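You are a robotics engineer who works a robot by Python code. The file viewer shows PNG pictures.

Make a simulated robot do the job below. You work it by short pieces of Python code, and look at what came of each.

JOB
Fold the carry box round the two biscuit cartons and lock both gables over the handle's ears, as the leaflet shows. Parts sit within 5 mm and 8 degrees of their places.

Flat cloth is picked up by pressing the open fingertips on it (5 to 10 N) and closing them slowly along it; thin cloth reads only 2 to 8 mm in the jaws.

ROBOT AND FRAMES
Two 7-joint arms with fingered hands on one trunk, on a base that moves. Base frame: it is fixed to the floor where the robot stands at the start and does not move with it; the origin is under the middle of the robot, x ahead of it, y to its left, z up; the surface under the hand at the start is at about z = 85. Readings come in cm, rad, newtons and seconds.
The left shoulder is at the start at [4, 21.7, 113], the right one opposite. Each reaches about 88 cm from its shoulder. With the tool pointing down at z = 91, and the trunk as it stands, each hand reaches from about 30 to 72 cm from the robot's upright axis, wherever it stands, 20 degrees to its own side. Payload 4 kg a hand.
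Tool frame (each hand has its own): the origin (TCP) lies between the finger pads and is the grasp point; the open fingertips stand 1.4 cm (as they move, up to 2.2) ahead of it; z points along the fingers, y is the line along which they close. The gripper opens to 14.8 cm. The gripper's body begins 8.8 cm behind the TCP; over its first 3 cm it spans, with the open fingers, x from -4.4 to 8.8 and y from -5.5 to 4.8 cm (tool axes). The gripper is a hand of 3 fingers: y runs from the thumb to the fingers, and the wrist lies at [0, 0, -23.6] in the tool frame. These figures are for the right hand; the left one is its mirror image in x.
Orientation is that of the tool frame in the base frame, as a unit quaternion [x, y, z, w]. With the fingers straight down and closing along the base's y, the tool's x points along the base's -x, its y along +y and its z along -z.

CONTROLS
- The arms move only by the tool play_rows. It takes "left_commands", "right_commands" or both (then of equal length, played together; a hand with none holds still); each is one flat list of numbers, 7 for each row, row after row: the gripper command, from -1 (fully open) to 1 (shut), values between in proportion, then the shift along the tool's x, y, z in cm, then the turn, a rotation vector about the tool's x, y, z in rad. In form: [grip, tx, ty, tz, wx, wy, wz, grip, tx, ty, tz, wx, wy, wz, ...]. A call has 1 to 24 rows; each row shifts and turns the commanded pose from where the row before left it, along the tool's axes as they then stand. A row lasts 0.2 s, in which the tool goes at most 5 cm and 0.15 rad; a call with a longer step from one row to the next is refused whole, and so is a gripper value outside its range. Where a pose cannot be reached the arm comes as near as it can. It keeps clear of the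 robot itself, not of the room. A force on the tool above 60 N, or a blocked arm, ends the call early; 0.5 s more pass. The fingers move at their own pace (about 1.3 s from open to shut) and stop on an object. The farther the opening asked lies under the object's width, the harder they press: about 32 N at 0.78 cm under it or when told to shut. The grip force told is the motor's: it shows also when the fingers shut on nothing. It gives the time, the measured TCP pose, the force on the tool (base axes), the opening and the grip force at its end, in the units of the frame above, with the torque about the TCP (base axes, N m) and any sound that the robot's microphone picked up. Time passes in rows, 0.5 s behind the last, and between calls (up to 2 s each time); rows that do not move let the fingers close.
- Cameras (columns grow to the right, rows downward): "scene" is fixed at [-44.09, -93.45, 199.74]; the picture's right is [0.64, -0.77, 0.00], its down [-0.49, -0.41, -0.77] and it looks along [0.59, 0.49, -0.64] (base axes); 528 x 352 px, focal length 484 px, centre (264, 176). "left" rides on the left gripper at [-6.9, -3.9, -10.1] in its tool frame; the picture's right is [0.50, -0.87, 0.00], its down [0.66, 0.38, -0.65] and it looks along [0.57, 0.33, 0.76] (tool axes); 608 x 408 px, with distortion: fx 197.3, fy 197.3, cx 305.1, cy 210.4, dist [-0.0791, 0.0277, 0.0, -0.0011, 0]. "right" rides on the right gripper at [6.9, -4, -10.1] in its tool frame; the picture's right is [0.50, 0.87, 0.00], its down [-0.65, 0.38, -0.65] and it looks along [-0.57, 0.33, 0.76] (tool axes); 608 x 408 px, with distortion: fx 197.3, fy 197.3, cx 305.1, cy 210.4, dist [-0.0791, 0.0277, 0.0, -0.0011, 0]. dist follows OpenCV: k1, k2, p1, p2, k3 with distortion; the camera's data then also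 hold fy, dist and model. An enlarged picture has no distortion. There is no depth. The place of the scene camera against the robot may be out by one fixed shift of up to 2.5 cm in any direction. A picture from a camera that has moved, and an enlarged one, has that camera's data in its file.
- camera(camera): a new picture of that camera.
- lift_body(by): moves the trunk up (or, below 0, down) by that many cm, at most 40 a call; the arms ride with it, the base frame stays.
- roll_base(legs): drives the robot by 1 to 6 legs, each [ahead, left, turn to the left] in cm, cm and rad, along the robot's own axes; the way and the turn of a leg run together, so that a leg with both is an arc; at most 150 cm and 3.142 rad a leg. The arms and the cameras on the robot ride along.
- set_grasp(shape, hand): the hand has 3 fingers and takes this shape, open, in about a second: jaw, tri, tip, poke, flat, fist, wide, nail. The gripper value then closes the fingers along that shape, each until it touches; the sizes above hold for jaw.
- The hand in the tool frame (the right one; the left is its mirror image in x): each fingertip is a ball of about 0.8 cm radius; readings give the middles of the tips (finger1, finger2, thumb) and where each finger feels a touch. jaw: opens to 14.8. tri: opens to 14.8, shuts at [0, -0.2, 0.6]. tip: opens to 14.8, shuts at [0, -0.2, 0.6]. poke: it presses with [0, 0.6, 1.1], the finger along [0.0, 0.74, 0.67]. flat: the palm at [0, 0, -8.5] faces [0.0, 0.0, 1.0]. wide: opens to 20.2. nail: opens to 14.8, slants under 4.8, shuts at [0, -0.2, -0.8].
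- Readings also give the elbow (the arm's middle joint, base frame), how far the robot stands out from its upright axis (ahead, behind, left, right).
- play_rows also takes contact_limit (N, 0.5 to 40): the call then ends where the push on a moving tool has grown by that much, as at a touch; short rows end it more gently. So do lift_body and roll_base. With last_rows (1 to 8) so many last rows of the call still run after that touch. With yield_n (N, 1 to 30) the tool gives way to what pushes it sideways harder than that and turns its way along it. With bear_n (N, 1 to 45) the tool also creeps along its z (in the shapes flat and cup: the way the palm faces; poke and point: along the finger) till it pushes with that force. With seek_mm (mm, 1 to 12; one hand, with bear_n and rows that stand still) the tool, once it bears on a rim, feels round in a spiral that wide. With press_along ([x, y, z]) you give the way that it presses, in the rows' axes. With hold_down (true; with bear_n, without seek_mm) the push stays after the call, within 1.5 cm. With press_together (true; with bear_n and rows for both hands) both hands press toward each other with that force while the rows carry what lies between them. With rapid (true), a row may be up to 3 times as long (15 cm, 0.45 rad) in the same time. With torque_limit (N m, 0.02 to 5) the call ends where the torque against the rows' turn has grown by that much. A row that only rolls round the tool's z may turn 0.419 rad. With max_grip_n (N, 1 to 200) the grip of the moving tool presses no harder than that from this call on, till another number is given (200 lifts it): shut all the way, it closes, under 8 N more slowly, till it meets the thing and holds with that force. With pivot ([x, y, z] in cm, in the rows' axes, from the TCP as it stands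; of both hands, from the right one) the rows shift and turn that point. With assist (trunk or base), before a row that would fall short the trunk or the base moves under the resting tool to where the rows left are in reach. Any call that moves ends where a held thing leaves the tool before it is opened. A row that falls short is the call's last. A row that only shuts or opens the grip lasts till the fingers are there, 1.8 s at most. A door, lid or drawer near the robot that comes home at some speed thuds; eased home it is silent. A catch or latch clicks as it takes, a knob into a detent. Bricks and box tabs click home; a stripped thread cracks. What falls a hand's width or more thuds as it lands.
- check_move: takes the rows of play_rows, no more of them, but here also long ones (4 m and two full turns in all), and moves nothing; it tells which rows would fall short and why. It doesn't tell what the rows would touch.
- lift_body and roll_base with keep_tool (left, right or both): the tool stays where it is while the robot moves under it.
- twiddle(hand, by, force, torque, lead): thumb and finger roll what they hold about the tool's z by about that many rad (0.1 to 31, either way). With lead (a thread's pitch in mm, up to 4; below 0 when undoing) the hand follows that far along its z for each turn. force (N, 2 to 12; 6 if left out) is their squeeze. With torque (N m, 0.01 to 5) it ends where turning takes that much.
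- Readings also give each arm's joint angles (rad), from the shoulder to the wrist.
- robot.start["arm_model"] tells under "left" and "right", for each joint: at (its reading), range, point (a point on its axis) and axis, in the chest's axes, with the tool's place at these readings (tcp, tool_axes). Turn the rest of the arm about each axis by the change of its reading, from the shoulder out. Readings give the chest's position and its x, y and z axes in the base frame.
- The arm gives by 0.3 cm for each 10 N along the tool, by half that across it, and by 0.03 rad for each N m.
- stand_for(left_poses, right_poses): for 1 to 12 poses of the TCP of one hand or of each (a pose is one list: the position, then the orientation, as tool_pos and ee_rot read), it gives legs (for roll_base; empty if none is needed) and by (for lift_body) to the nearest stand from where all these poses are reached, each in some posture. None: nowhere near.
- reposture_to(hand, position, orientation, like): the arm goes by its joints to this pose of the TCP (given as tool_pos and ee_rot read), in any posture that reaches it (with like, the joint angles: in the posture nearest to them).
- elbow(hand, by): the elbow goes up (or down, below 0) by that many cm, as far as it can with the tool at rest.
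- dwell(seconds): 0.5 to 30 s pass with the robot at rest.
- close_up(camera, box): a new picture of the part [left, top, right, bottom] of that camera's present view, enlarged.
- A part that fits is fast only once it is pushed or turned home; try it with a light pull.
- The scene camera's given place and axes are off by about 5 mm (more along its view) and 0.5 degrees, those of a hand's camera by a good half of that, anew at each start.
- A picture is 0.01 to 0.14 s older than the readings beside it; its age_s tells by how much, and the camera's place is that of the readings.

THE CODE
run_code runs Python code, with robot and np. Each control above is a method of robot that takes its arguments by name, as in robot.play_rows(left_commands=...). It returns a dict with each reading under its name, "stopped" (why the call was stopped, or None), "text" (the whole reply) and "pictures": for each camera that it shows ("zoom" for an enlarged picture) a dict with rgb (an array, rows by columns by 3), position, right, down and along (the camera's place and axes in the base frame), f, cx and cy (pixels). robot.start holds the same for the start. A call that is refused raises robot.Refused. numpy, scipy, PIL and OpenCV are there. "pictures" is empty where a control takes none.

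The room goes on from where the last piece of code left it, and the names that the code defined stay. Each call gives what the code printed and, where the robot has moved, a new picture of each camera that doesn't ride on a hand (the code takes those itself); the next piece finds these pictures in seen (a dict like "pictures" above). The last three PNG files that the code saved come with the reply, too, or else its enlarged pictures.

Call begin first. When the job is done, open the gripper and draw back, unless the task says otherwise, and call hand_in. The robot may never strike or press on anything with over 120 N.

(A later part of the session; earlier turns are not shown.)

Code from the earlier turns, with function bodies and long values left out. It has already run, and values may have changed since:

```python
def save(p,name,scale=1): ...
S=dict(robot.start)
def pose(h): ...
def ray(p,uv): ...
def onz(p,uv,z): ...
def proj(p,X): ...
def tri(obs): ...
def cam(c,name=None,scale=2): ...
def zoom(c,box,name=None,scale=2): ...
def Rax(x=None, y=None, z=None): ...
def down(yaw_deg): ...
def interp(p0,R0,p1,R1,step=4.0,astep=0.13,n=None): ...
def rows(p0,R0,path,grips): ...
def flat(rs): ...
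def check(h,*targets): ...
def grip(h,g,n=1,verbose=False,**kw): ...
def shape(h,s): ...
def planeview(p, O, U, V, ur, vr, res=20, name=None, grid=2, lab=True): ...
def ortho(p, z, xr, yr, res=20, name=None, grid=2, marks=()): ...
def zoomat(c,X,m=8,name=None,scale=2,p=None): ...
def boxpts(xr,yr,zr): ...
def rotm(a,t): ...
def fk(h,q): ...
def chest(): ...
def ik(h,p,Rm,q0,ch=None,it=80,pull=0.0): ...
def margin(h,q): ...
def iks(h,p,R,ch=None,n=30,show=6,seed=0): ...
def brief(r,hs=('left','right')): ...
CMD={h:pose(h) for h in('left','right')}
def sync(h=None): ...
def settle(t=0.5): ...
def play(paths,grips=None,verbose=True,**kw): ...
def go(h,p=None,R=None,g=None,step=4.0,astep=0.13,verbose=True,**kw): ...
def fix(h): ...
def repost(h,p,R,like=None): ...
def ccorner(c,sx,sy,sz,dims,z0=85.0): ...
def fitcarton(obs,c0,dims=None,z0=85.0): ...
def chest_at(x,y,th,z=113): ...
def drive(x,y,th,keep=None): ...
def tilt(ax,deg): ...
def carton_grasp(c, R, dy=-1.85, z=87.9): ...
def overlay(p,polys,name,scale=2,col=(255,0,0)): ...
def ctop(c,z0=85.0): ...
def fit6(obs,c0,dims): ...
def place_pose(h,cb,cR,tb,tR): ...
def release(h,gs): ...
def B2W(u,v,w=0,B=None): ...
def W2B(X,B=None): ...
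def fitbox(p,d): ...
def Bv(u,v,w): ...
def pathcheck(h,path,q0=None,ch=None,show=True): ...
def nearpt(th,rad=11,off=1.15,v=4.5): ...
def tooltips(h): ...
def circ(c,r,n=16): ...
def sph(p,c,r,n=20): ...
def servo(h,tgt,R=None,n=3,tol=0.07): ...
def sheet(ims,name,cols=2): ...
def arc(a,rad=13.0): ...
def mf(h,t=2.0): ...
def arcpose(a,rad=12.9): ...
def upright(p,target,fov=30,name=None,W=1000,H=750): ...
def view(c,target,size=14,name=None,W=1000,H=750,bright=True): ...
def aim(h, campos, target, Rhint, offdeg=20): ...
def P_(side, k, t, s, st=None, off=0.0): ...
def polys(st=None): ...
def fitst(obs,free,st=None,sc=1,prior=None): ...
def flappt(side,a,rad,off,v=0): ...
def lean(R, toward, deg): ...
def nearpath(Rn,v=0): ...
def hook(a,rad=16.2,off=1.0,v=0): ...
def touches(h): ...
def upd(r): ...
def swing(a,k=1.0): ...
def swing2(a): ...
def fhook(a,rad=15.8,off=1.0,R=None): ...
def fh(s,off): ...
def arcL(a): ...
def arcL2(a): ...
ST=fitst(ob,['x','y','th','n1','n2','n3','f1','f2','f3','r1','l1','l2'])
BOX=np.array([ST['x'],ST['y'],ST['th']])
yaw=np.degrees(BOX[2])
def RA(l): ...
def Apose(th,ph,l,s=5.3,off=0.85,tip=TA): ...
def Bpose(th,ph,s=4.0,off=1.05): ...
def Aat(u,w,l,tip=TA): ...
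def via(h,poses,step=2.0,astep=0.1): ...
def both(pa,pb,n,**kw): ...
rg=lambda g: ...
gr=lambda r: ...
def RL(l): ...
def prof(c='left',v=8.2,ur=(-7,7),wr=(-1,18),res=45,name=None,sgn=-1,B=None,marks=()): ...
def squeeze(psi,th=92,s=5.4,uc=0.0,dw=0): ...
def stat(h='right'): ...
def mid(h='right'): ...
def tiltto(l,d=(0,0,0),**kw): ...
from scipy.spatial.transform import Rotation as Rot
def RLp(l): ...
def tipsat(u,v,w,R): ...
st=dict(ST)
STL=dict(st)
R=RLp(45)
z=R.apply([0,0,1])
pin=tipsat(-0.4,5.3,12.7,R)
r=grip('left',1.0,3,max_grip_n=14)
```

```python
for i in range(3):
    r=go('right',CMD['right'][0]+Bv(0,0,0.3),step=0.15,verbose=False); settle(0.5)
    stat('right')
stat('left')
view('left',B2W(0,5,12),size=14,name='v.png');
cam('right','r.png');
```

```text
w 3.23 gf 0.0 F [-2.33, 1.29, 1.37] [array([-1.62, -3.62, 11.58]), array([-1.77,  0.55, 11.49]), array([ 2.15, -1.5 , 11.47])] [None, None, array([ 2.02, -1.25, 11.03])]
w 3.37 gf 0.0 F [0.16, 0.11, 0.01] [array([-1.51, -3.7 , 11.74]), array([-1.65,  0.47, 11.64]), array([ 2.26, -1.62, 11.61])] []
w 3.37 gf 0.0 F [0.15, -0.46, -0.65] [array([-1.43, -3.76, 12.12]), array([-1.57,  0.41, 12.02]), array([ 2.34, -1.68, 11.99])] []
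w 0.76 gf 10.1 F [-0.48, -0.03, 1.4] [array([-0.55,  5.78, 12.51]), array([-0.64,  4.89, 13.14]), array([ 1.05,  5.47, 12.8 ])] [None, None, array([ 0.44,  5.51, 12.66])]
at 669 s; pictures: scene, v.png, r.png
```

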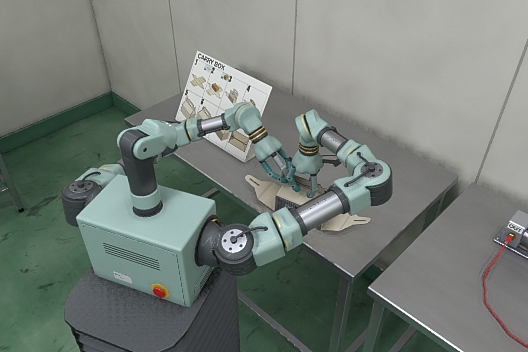

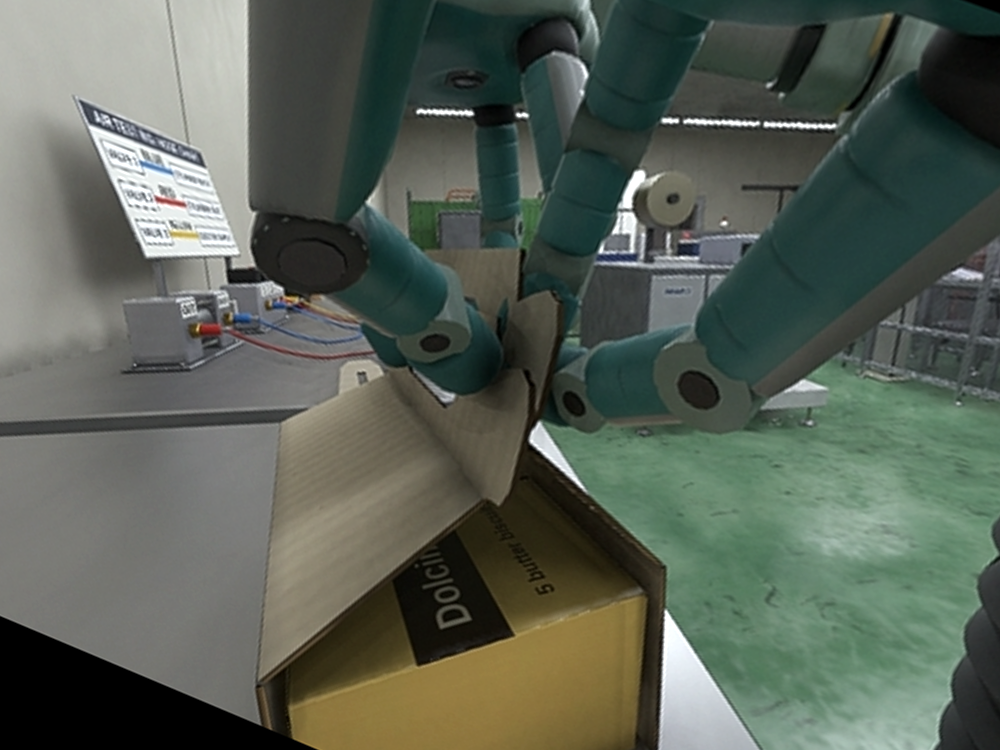

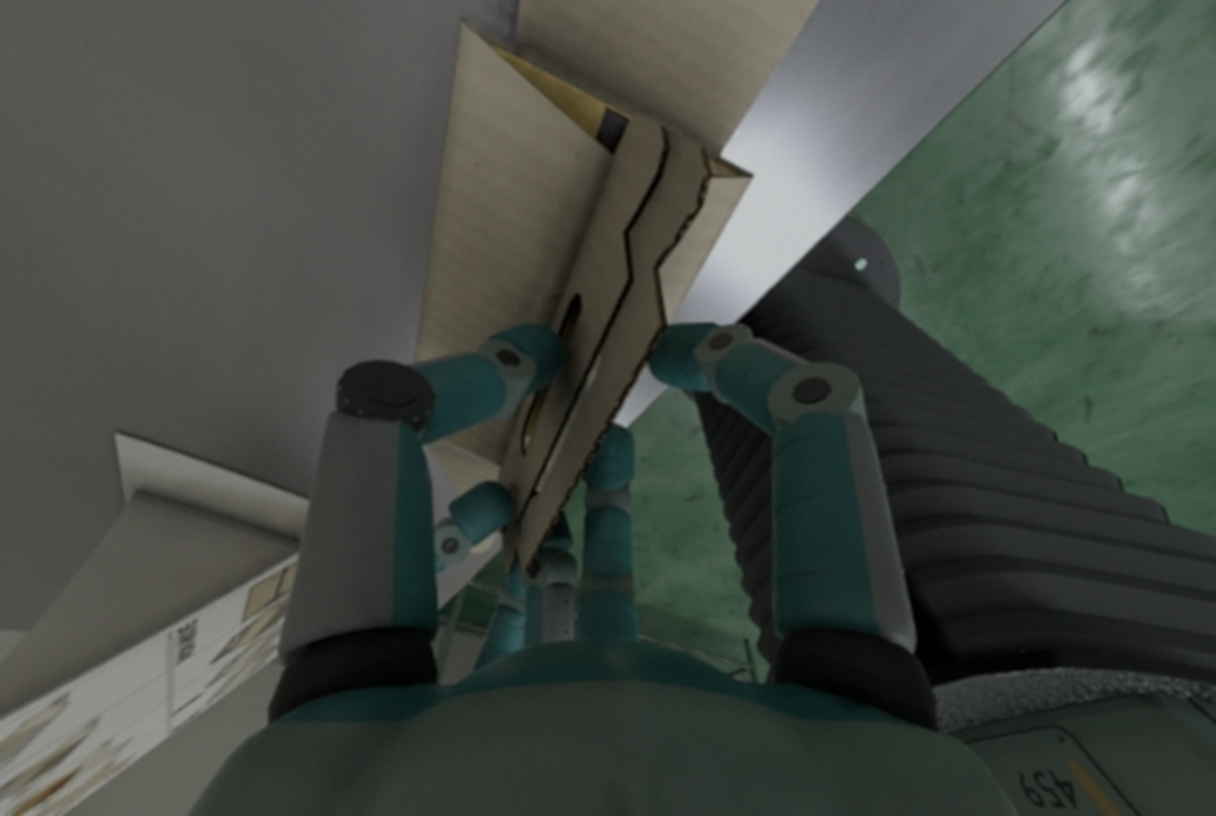

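```python
p=CMD['right'][0]
go('right',p+Bv(0.0,-2.0,0.3),step=0.7,contact_limit=3,verbose=False)
grip('right',0.1,2); stat('right')
r=go('right',CMD['right'][0]+Bv(0,-1.5,7),step=1.0,contact_limit=3,verbose=False); print(r['stopped'])
settle(0.5); stat('right'); stat('left')
pv=view('right',B2W(0,-3,7),size=30,name='v.png')
pl=view('left',B2W(0,5,10),size=22,name='v2.png')
pr=cam('right','r.png')
```

```text
w 6.77 gf 0.0 F [0.4, 0.39, 0.04] [array([-2.1 , -7.2 , 12.23]), array([-2.23, -0.02, 12.36]), array([ 4.06, -3.6 , 12.3 ])] []
None
w 6.72 gf 0.0 F [-0.14, -0.06, -0.19] [array([-2.36, -8.66, 19.09]), array([-2.49, -1.48, 19.22]), array([ 3.77, -5.06, 19.15])] []
w 0.71 gf 10.0 F [-0.16, 0.01, 1.44] [array([-0.55,  5.78, 12.51]), array([-0.69,  5.06, 13.04]), array([ 0.94,  5.45, 12.85])] [None, None, array([ 0.51,  5.4 , 12.58])]
at 676 s; pictures: scene, v.png, v2.png, r.png
```

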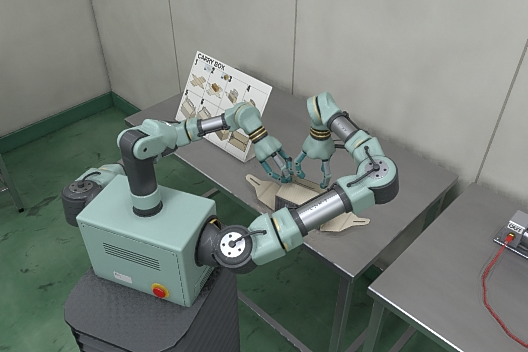

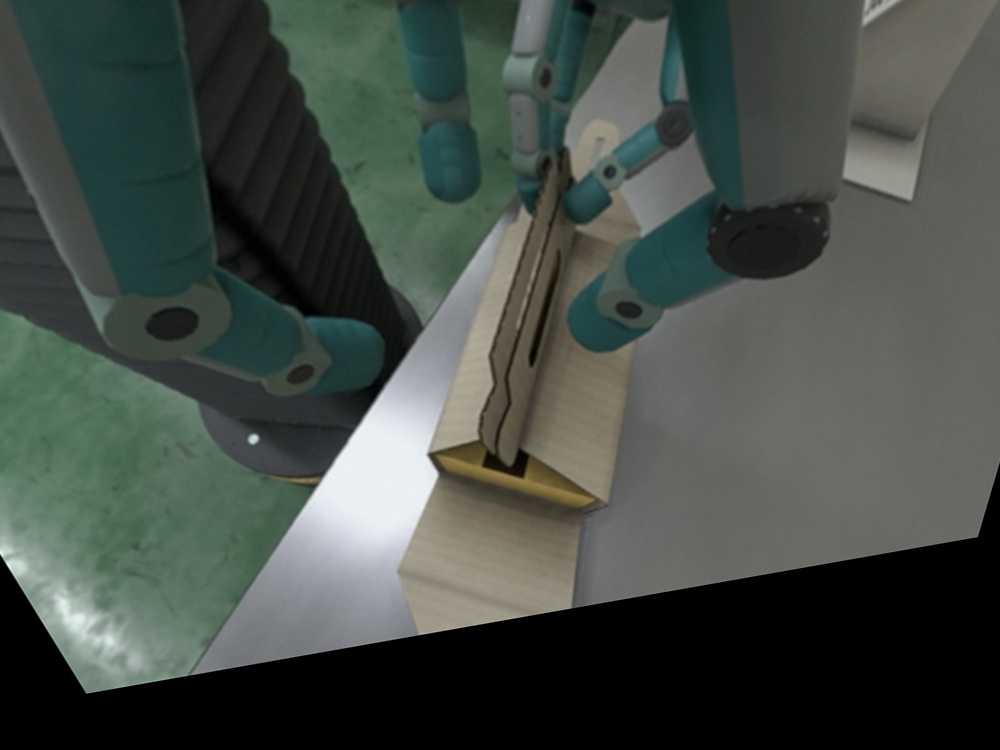

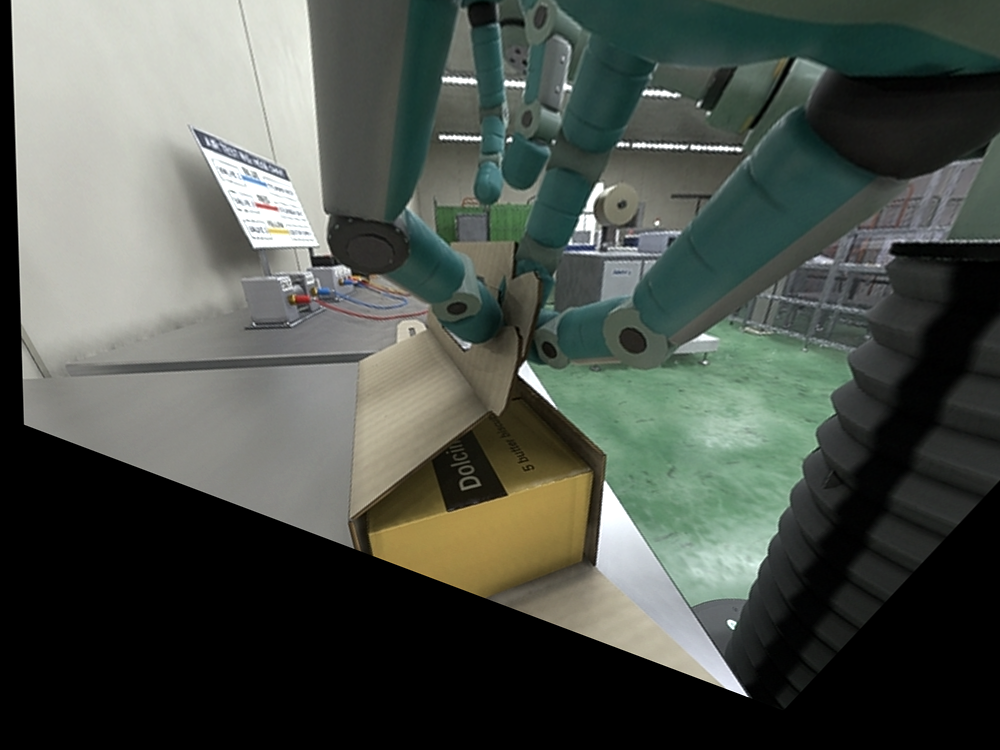

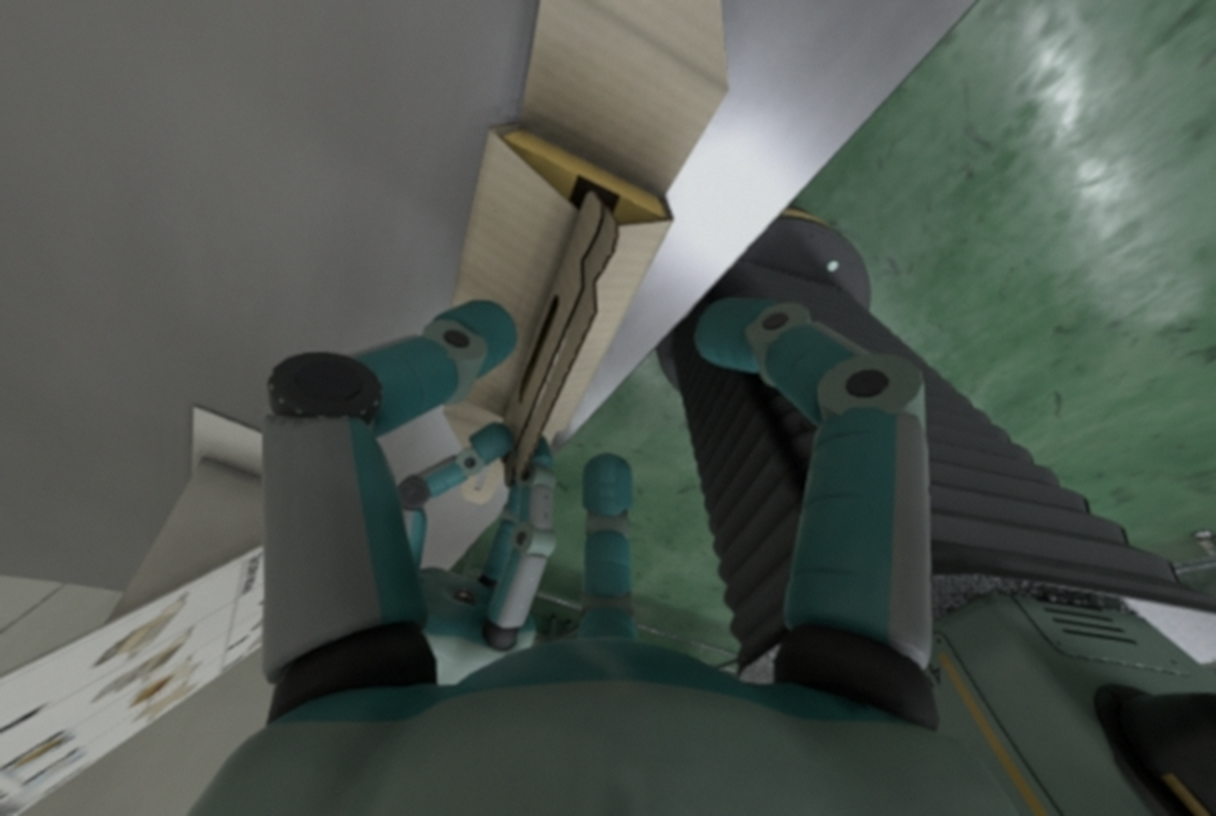

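```python
from scipy.optimize import least_squares
def fit2(obs,free,st,prior=None,show=True):
    st=dict(st)
    def f(x):
        s=dict(st); s.update(zip(free,x)); e=[]
        for p,m,uv in obs: e+=list(np.array(proj(p,P_(*m,s))).ravel()[:2]-np.array(uv))
        if prior:
            for k,(v,sg) in prior.items(): e.append((s[k]-v)/sg)
        return np.array(e)
    r=least_squares(f,[st[k] for k in free],x_scale=[0.02 if k=='th' else 1 for k in free]); st.update(zip(free,map(float,r.x)))
    if show: print({k:round(np.degrees(st[k]) if k=='th' else st[k],2) for k in free},'rms',np.sqrt(np.mean(r.fun**2)).round(2), r.fun.round(0))
    return st
st=dict(STL); st.update(x=52.6,y=-29.2,th=np.radians(9),f1=88,f2=58,f3=-45,n3=-55)
obs=[(pv,('n',2,-8.4,0),(429,455)),(pv,('f',2,-8.4,0),(608,503)),(pv,('f',3,-7.2,0),(521,450)),(pv,('r',2,-5.22,0),(398,570)),
(pv,('n',3,-5.45,4.53),(490,352)),(pv,('f',3,-5.45,4.53),(507,367)),(pv,('n',3,-6.03,3.1),(495,385)),(pv,('f',3,-6.03,3.1),(512,400)),(pv,('l',2,0,8.4),(602,121)),(pv,('l',2,5.22,0),(640,230)),(pv,('r',1,5.22,0),(582,514)),(pv,('r',1,-5.22,0),(440,474))]
print(W2B(P_('r',2,5.22,0,st)),W2B(P_('l',2,5.22,0,st)))
st=fit2(obs[:10],['x','y','th','n1','n2','n3','f1','f2','f3'],st,prior=dict(n1=(93,2),f1=(88,3)))
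overlay(pv,polys(st),'o.png',scale=1)
s2=dict(st); s2['x']+=0.2; s2['y']-=0.45
overlay(pl,polys(s2),'o2.png',scale=1)
```

```text
[  8.07 -14.04   3.28] [ 4.26 15.43  2.9 ]
{'x': 53.51, 'y': -29.19, 'th': np.float64(8.07), 'n1': 93.46, 'n2': 39.45, 'n3': -57.9, 'f1': 89.93, 'f2': 58.75, 'f3': -41.99} rms 1.99 [-0.  1. -0.  2.  1. -5. -2.  3. -0.  2. -0.  4.  0. -2. -0. -2.  1. -2.  1. -3.  0.  1.]
at 676 s; pictures: o.png, o2.png
```

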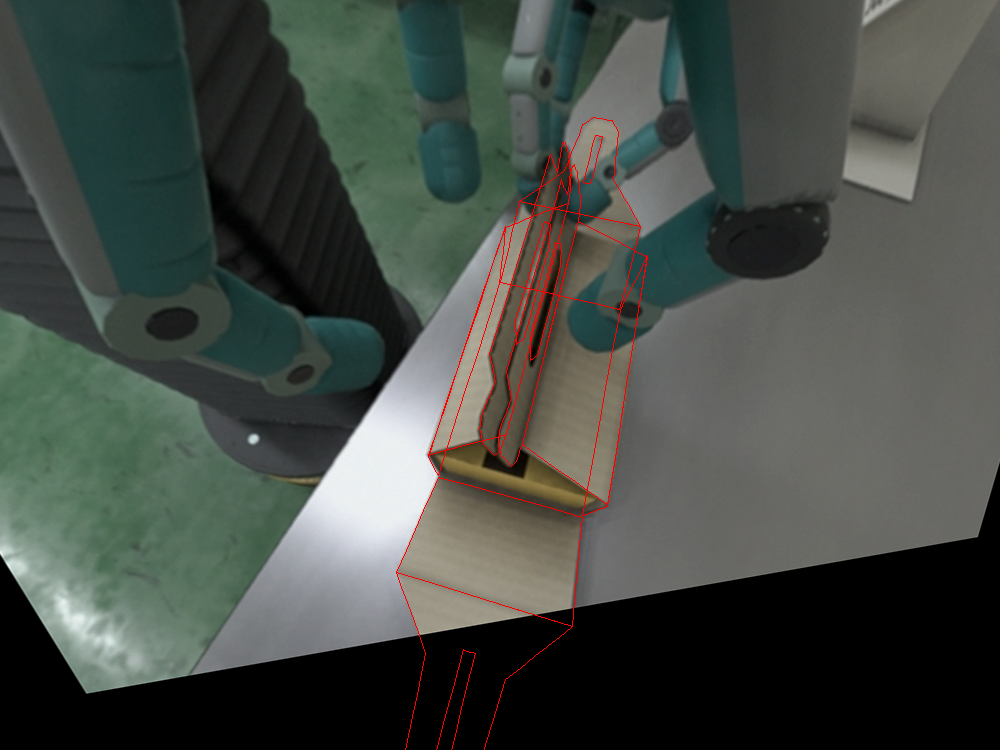

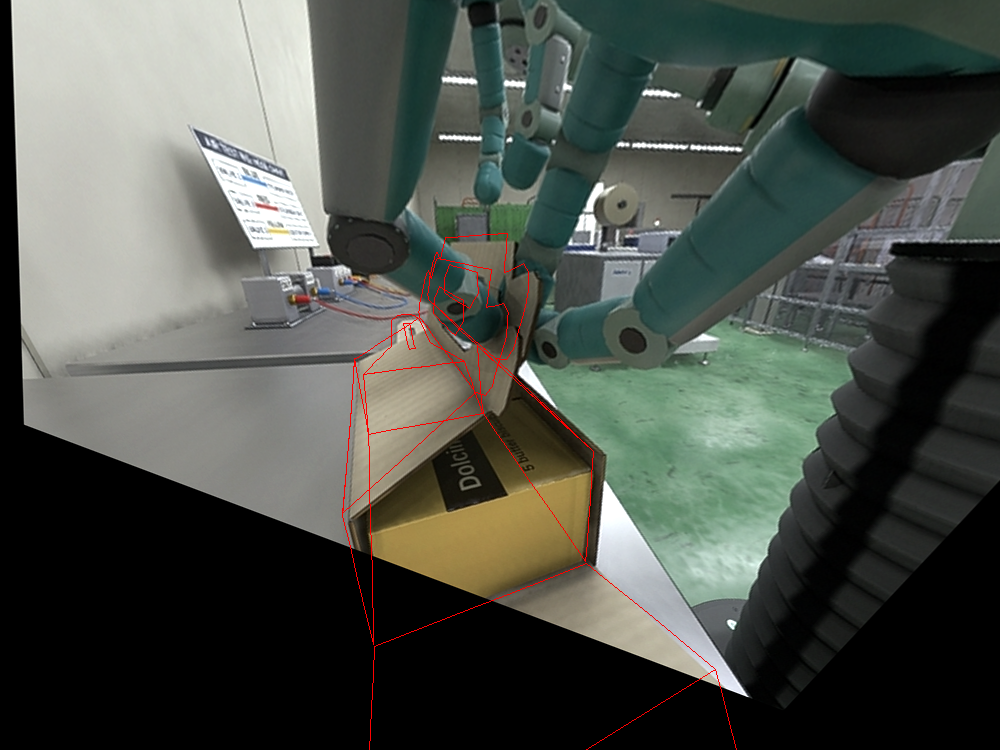

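```python
print(BOX)
israd=abs(BOX[2])<0.2
def setbox(x,y,thd):
    global yaw
    BOX[0]=x; BOX[1]=y; BOX[2]=np.radians(thd) if israd else thd; yaw=thd
setbox(st['x'],st['y'],np.degrees(st['th'])); ST.update(st)
print(B2W(0,0,0),Bv(1,0,0))
stat('left')
def rotabout(h,c,axis,deg,d=(0,0,0)):
    p,R=CMD[h]; Q=Rot.from_rotvec(np.array(axis,float)/np.linalg.norm(axis)*np.radians(deg))
    return c+Q.apply(p-c)+np.array(d), Q*R
def tipc(h):
    p,R=CMD[h]; return p+R.apply([0,-0.25,0.6])
c=tipc('left'); print(W2B(c))
p1,R1=rotabout('left',c,[0,0,1],6.4)
Q=Rot.from_rotvec(Bv(0,1,0)*np.radians(6))
p2=c+Q.apply(p1-c)+Bv(0.55,0,0); R2=Q*R1
print(check('left',(p2,R2))['text'])
r=go('left',p2,R2,step=0.3,astep=0.025,verbose=False); settle(0.5); stat('left')
pv=view('right',B2W(0,-3,9),size=22,name='v.png')
```

```text
[ 51.6  -29.16   0.03]
[ 53.51 -29.19  85.15] [0.99 0.14 0.  ]
w 0.71 gf 10.0 F [-0.16, 0.01, 1.44] [array([-1.79,  6.11, 12.51]), array([-2.  ,  5.41, 13.04]), array([-0.34,  5.61, 12.85])] [None, None, array([-0.78,  5.61, 12.58])]
[-1.44  5.58 12.7 ]
every row is in reach
left fingertips at the last pose, as now bent (base frame): [[51.5, -23.4, 97.6], [51.6, -24.1, 98.2], [53.1, -23.5, 97.8]]
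every row is in reach
left fingertips at the last pose, as now bent (base frame): [[51.5, -23.4, 97.6], [51.6, -24.1, 98.2], [53.1, -23.5, 97.8]]
w 0.69 gf 13.5 F [-1.02, -0.18, 0.59] [array([-1.36,  6.15, 12.66]), array([-1.45,  5.43, 13.21]), array([ 0.2 ,  5.91, 12.9 ])] [None, None, array([-0.35,  5.81, 12.73])]
at 678 s; pictures: scene, v.png
```

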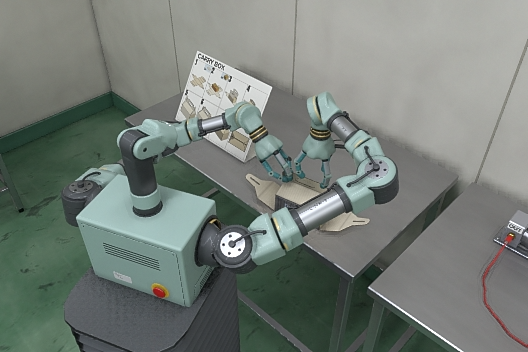

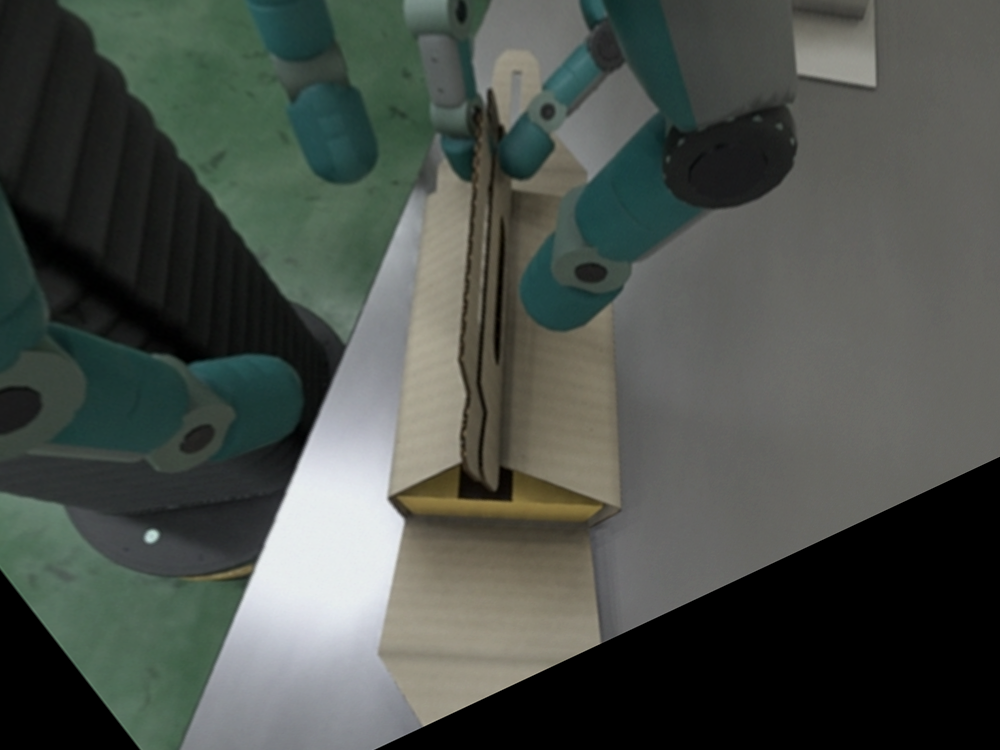

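```python
obs=[(pv,('n',2,-8.4,0),(388,497)),(pv,('f',2,-8.4,0),(621,510)),(pv,('f',3,-7.2,0),(505,467)),(pv,('n',3,-7.2,0),(464,463)),(pv,('r',2,-5.22,0),(379,653)),
(pv,('n',3,-5.45,4.53),(460,363)),(pv,('f',3,-5.45,4.53),(478,378)),(pv,('n',3,-6.03,3.1),(468,393)),(pv,('f',3,-6.03,3.1),(485,410)),(pv,('l',2,0,8.4),(516,51)),(pv,('l',2,5.22,0),(587,176)),(pv,('r',1,5.22,0),(590,527)),(pv,('r',1,-5.22,0),(406,518))]
st=fit2(obs,['x','y','th','n1','n2','n3','f1','f2','f3'],st,prior=dict(n1=(93,2),f1=(88,3)))
def showst(st):
    B=[st['x'],st['y'],st['th']]
    for sd in 'nf': print(sd,'wall top',W2B(P_(sd,2,0,0,st),B)[[0,2]],'crease',W2B(P_(sd,3,0,0,st),B)[[0,2]],'top',W2B(P_(sd,3,0,4.53,st),B)[[0,2]])
showst(st)
setbox(st['x'],st['y'],np.degrees(st['th']))
overlay(pv,polys(st),'o.png',scale=1)
top=W2B(P_('n',3,-2.5,4.53,st)); print(top)
go('right',B2W(top[0]-0.2,-3.0,19.5),RA(0),g=1.0,max_grip_n=6,step=1.0,verbose=False); grip('right',1.0,3); settle(0.5); stat('right')
view('right',B2W(0,-3,14),size=16,name='v.png');
view('left',B2W(0,-3,15),size=20,name='v2.png');
```

```text
{'x': 53.63, 'y': -29.15, 'th': np.float64(7.45), 'n1': 91.54, 'n2': 40.55, 'n3': -43.64, 'f1': 88.28, 'f2': 62.21, 'f3': -48.32} rms 3.94 [ -6.   5.   1.   2.  -2.  -3.   6. -10.  -2.   5.   2.  -6.  -1.   0.  -3.  -0.   1.  -0.   0.  -1.   1.  -5.   1.   7.  -1.   8.  -1.   0.]
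n wall top [-5.03  6.95] crease [-1.01 11.4 ] top [-1.13 15.93]
f wall top [5.43 6.95] crease [0.21 9.9 ] top [-0.75 14.33]
[-1.13 -2.5  15.93]
w 0.0 gf 6.2 F [0.32, -0.05, 0.0] [array([-1.83, -3.82, 19.28]), array([-1.86, -2.78, 19.22]), array([-0.75, -3.26, 19.34])] []
at 682 s; pictures: scene, o.png, v.png, v2.png
```

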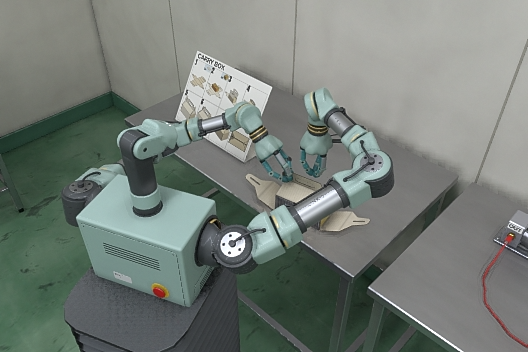

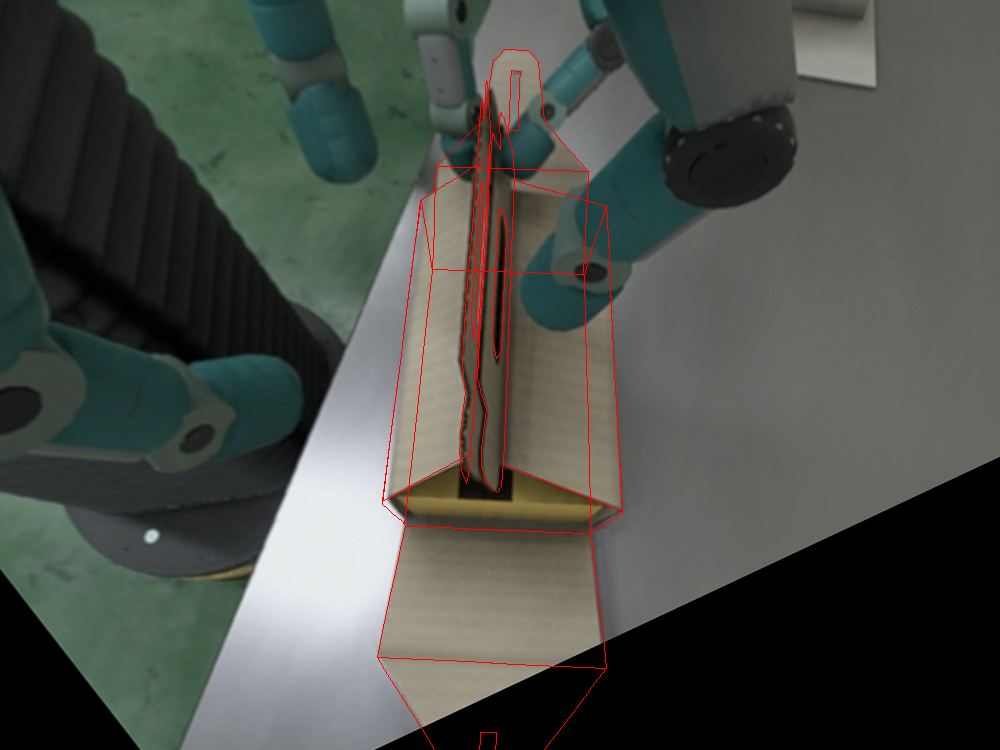

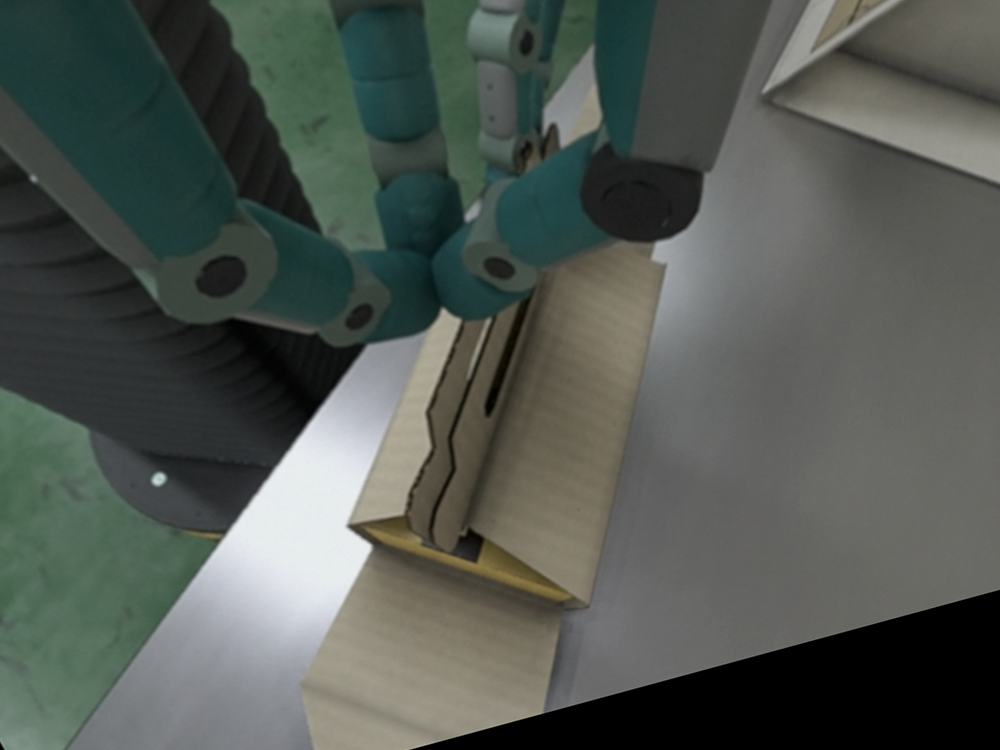

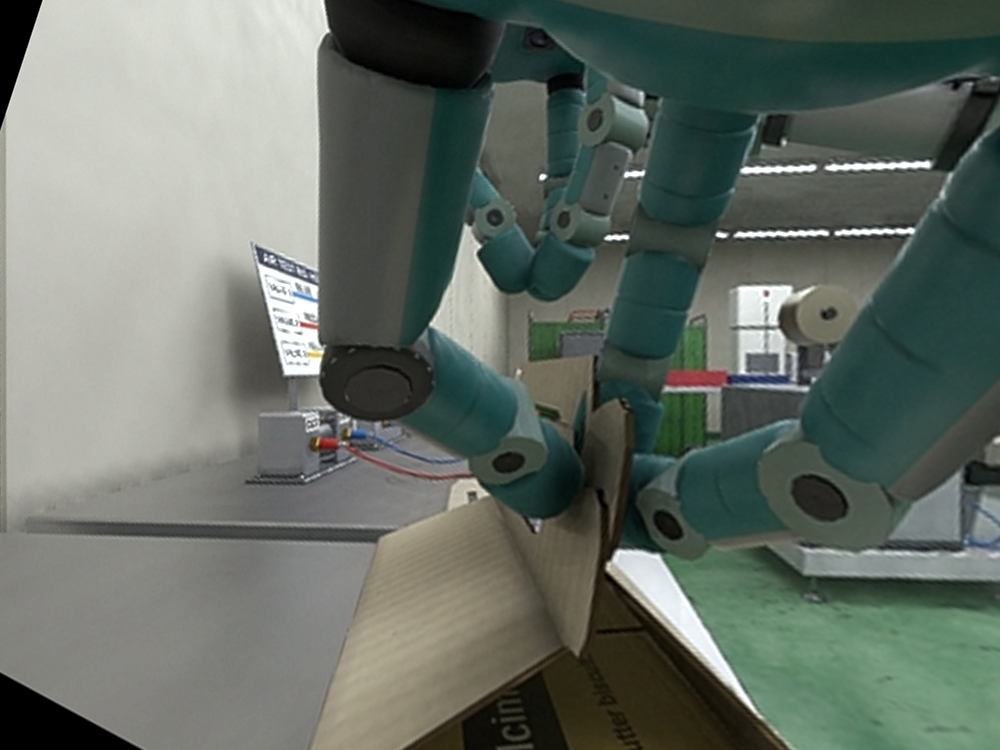

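```python
r=go('right',CMD['right'][0]+Bv(0.05,0,-1.8),step=0.6,verbose=False)
r=go('right',CMD['right'][0]+Bv(0,0,-0.9),step=0.15,contact_limit=1.5,verbose=False); print(r['stopped'])
settle(0.5); stat('right')
grip('left',1.0,3,max_grip_n=3); settle(1.0); stat('left')
a=view('right',B2W(0,-5,14),size=14,name='v.png');
b=view('left',B2W(0,0,14),size=16,name='v2.png');
```

```text
None
w 0.0 gf 6.5 F [0.31, 0.46, -0.14] [array([-1.77, -3.58, 16.48]), array([-1.79, -2.54, 16.42]), array([-0.68, -3.02, 16.54])] []
w 0.6 gf 3.2 F [-0.4, 0.87, 0.94] [array([-1.62,  6.18, 12.45]), array([-1.63,  5.33, 13.2 ]), array([ 0.07,  5.83, 12.84])] [None, None, array([-0.53,  5.72, 12.72])]
at 688 s; pictures: scene, v.png, v2.png
```

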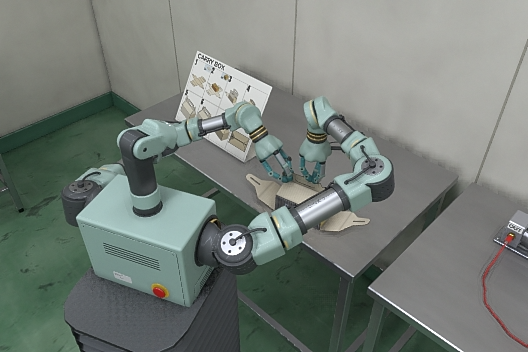

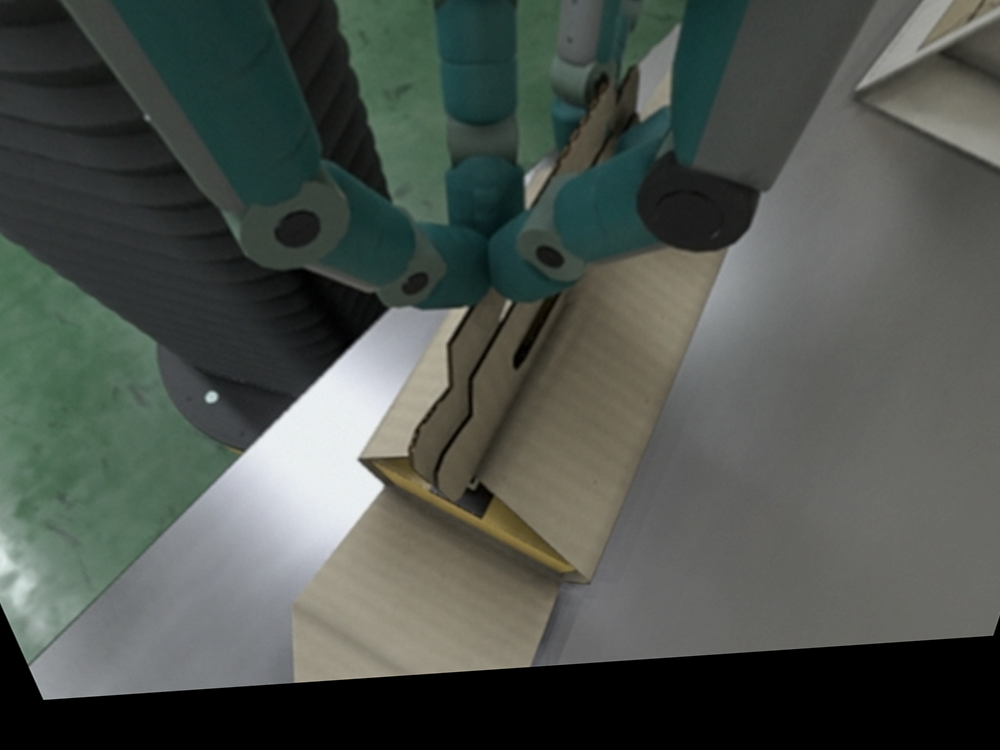

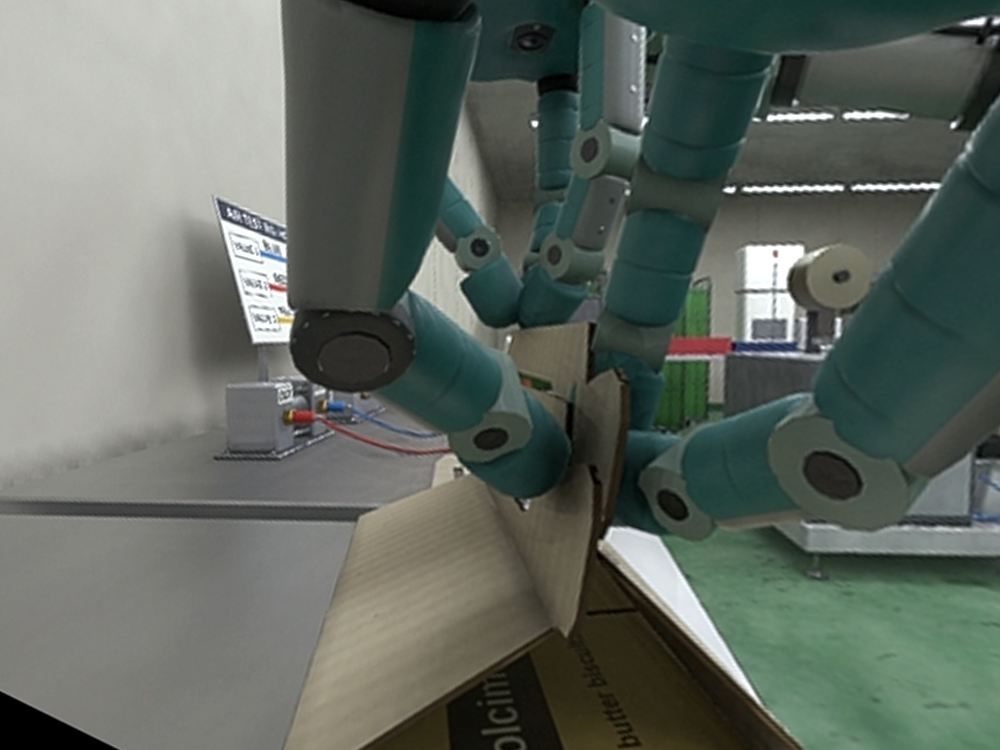

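```python
for i in range(3):
    r=go('right',CMD['right'][0]+Bv(0.08,0,-0.3),step=0.15,verbose=False); settle(0.5)
    stat('right'); stat('left')
    if np.linalg.norm(S['right_mean force'])>10: break
a=view('right',B2W(0,-5,14),size=14,name='v.png');
b=view('left',B2W(0,0,14),size=16,name='v2.png');
```

```text
w 0.0 gf 6.1 F [-1.0, -0.18, 2.74] [array([-1.74, -3.56, 16.37]), array([-1.66, -2.54, 16.37]), array([-0.65, -3.  , 16.43])] []
w 0.61 gf 2.6 F [0.75, 1.0, -0.03] [array([-1.61,  6.17, 12.4 ]), array([-1.62,  5.32, 13.14]), array([ 0.16,  5.79, 12.81])] [None, None, array([-0.42,  5.68, 12.63])]
w 0.0 gf 6.7 F [-0.79, 0.31, 3.56] [array([-1.62, -3.63, 15.96]), array([-1.54, -2.61, 15.96]), array([-0.53, -3.07, 16.02])] []
w 0.61 gf 3.0 F [0.9, 0.52, -0.02] [array([-1.62,  6.15, 12.39]), array([-1.62,  5.3 , 13.13]), array([ 0.21,  5.7 , 12.69])] [None, None, array([-0.4 ,  5.68, 12.64])]
w 0.0 gf 6.1 F [-0.72, -0.37, 3.78] [array([-1.52, -3.69, 15.63]), array([-1.45, -2.67, 15.63]), array([-0.44, -3.13, 15.69])] []
w 0.61 gf 2.9 F [1.43, 0.23, -0.19] [array([-1.6 ,  6.16, 12.42]), array([-1.61,  5.3 , 13.16]), array([ 0.22,  5.71, 12.72])] [None, None, array([-0.43,  5.74, 12.6 ])]
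at 692 s; pictures: scene, v.png, v2.png
```

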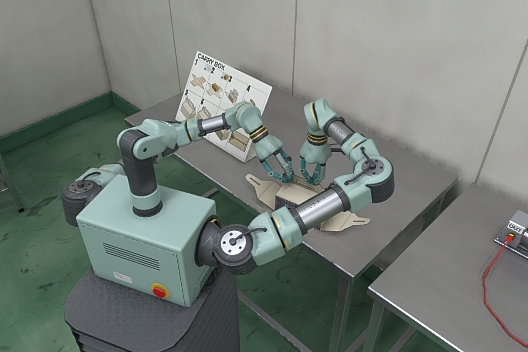

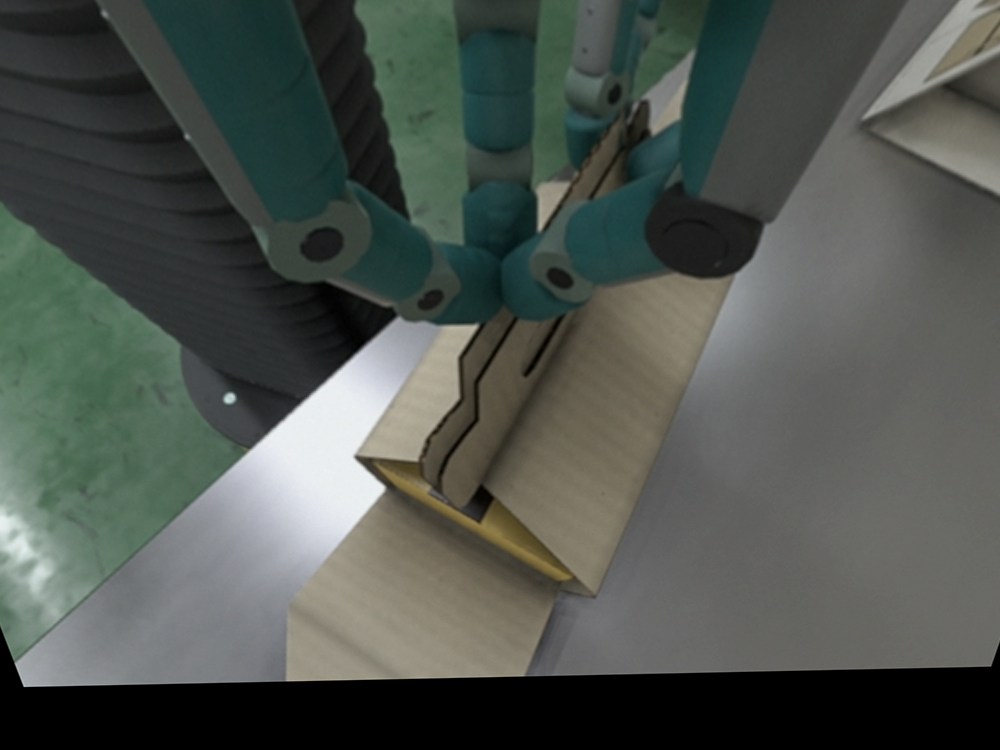

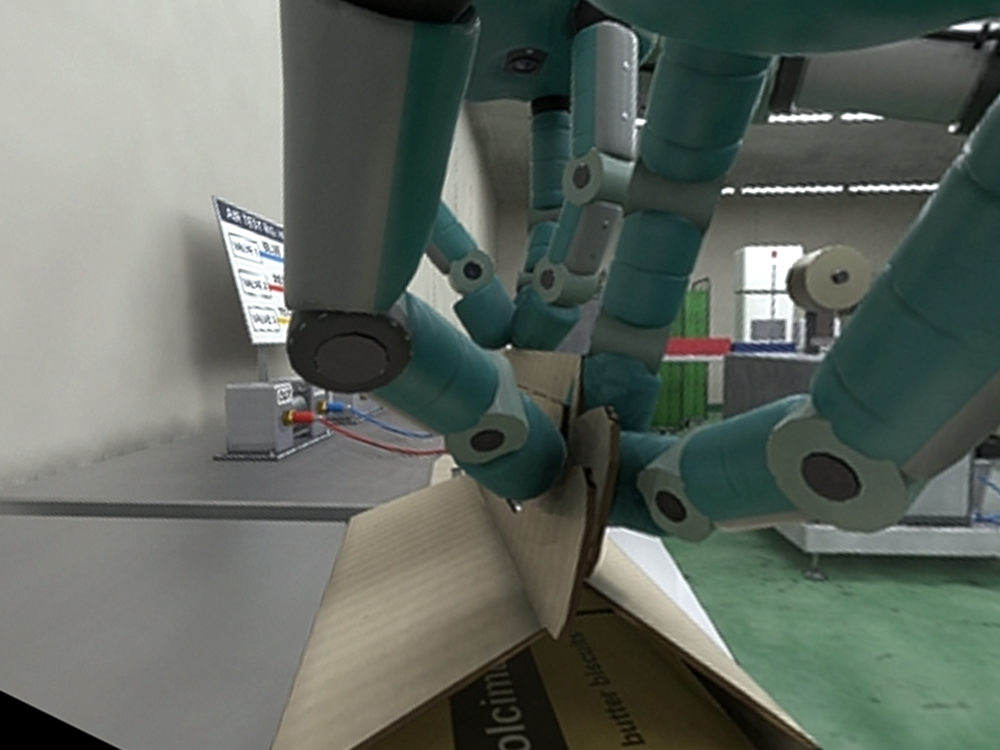

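```python
for i in range(3):
    r=go('right',CMD['right'][0]+Bv(0.0,0,-0.27),step=0.15,verbose=False); settle(0.5)
    stat('right')
    if np.linalg.norm(S['right_mean force'])>10: break
stat('left')
a=view('right',B2W(0,-5,14),size=14,name='v.png');
b=view('left',B2W(0,0,14),size=16,name='v2.png');
```

```text
w 0.0 gf 6.2 F [-1.15, -0.83, 5.07] [array([-1.5 , -3.57, 15.51]), array([-1.42, -2.55, 15.51]), array([-0.41, -3.01, 15.57])] []
w 0.0 gf 6.2 F [-0.99, -0.06, 4.44] [array([-1.54, -3.64, 15.3 ]), array([-1.46, -2.62, 15.3 ]), array([-0.45, -3.08, 15.36])] []
w 0.0 gf 6.6 F [-0.62, 0.67, 4.33] [array([-1.53, -3.72, 15.06]), array([-1.28, -2.68, 15.07]), array([-0.44, -3.16, 15.12])] []
w 0.61 gf 3.2 F [1.16, 0.23, -0.43] [array([-1.62,  6.15, 12.39]), array([-1.62,  5.3 , 13.13]), array([ 0.21,  5.7 , 12.69])] [None, None, array([-0.38,  5.66, 12.63])]
at 696 s; pictures: scene, v.png, v2.png
```

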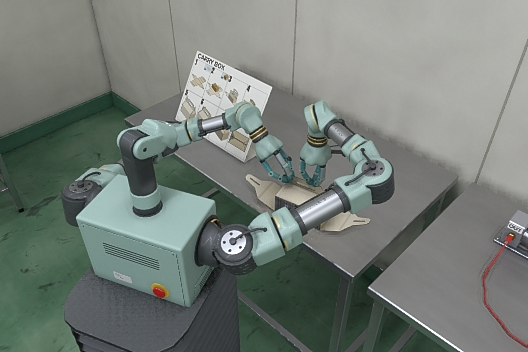

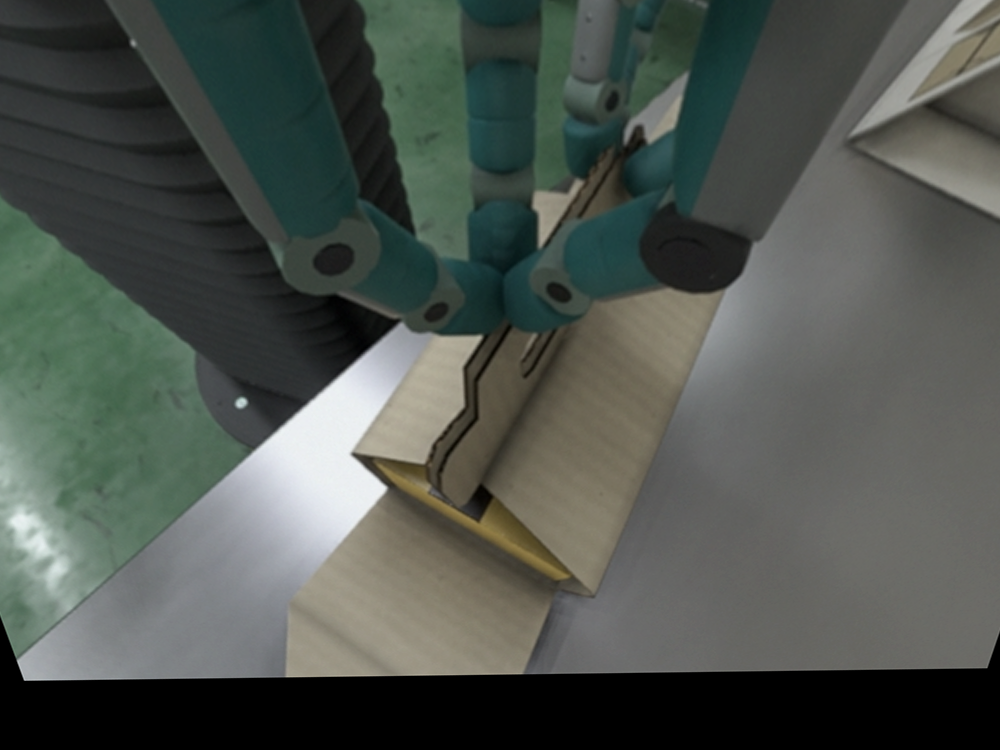

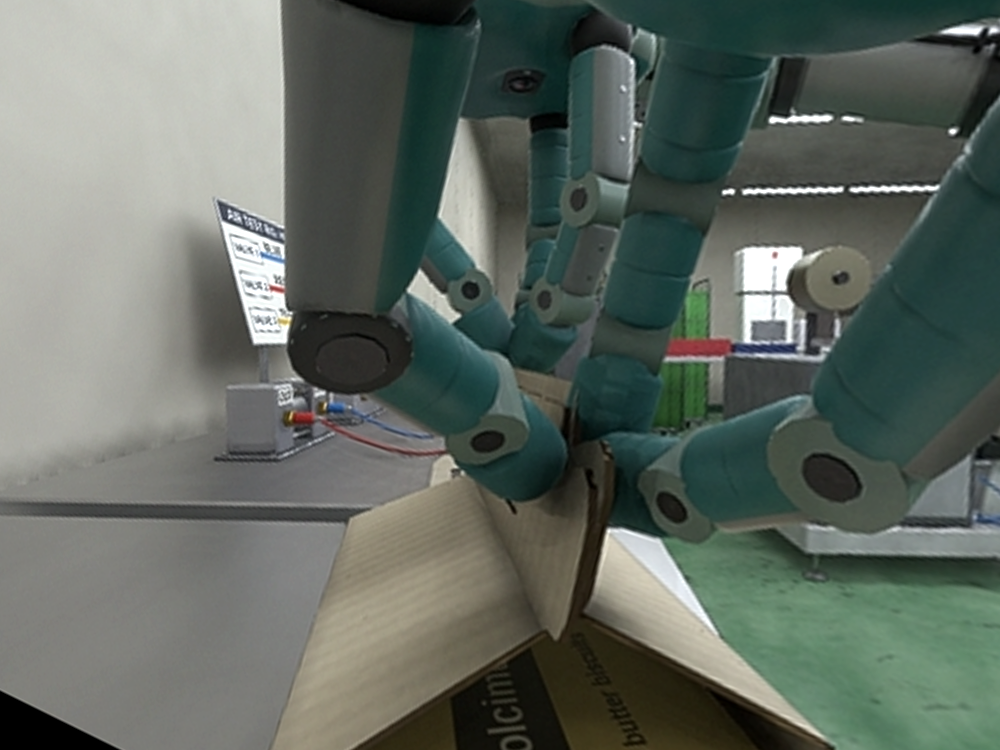

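```python
for i in range(2):
    r=go('right',CMD['right'][0]+Bv(0.0,0,-0.2),step=0.1,verbose=False); settle(0.5)
    stat('right')
stat('left')
a=view('right',B2W(0,-5,14),size=14,name='v.png');
b=view('left',B2W(0,5,12),size=10,name='v2.png');
```

```text
w 0.0 gf 6.4 F [-0.09, 0.49, 4.92] [array([-1.48, -3.64, 14.87]), array([-1.23, -2.6 , 14.88]), array([-0.39, -3.07, 14.93])] []
w 0.0 gf 6.1 F [0.75, -0.62, 4.86] [array([-1.42, -3.66, 14.62]), array([-1.17, -2.62, 14.63]), array([-0.33, -3.1 , 14.68])] []
w 0.58 gf 3.5 F [-0.16, 0.54, -0.06] [array([-1.63,  6.14, 12.38]), array([-1.63,  5.29, 13.12]), array([ 0.2 ,  5.69, 12.68])] [None, None, array([-0.38,  5.65, 12.58])]
at 699 s; pictures: scene, v.png, v2.png
```

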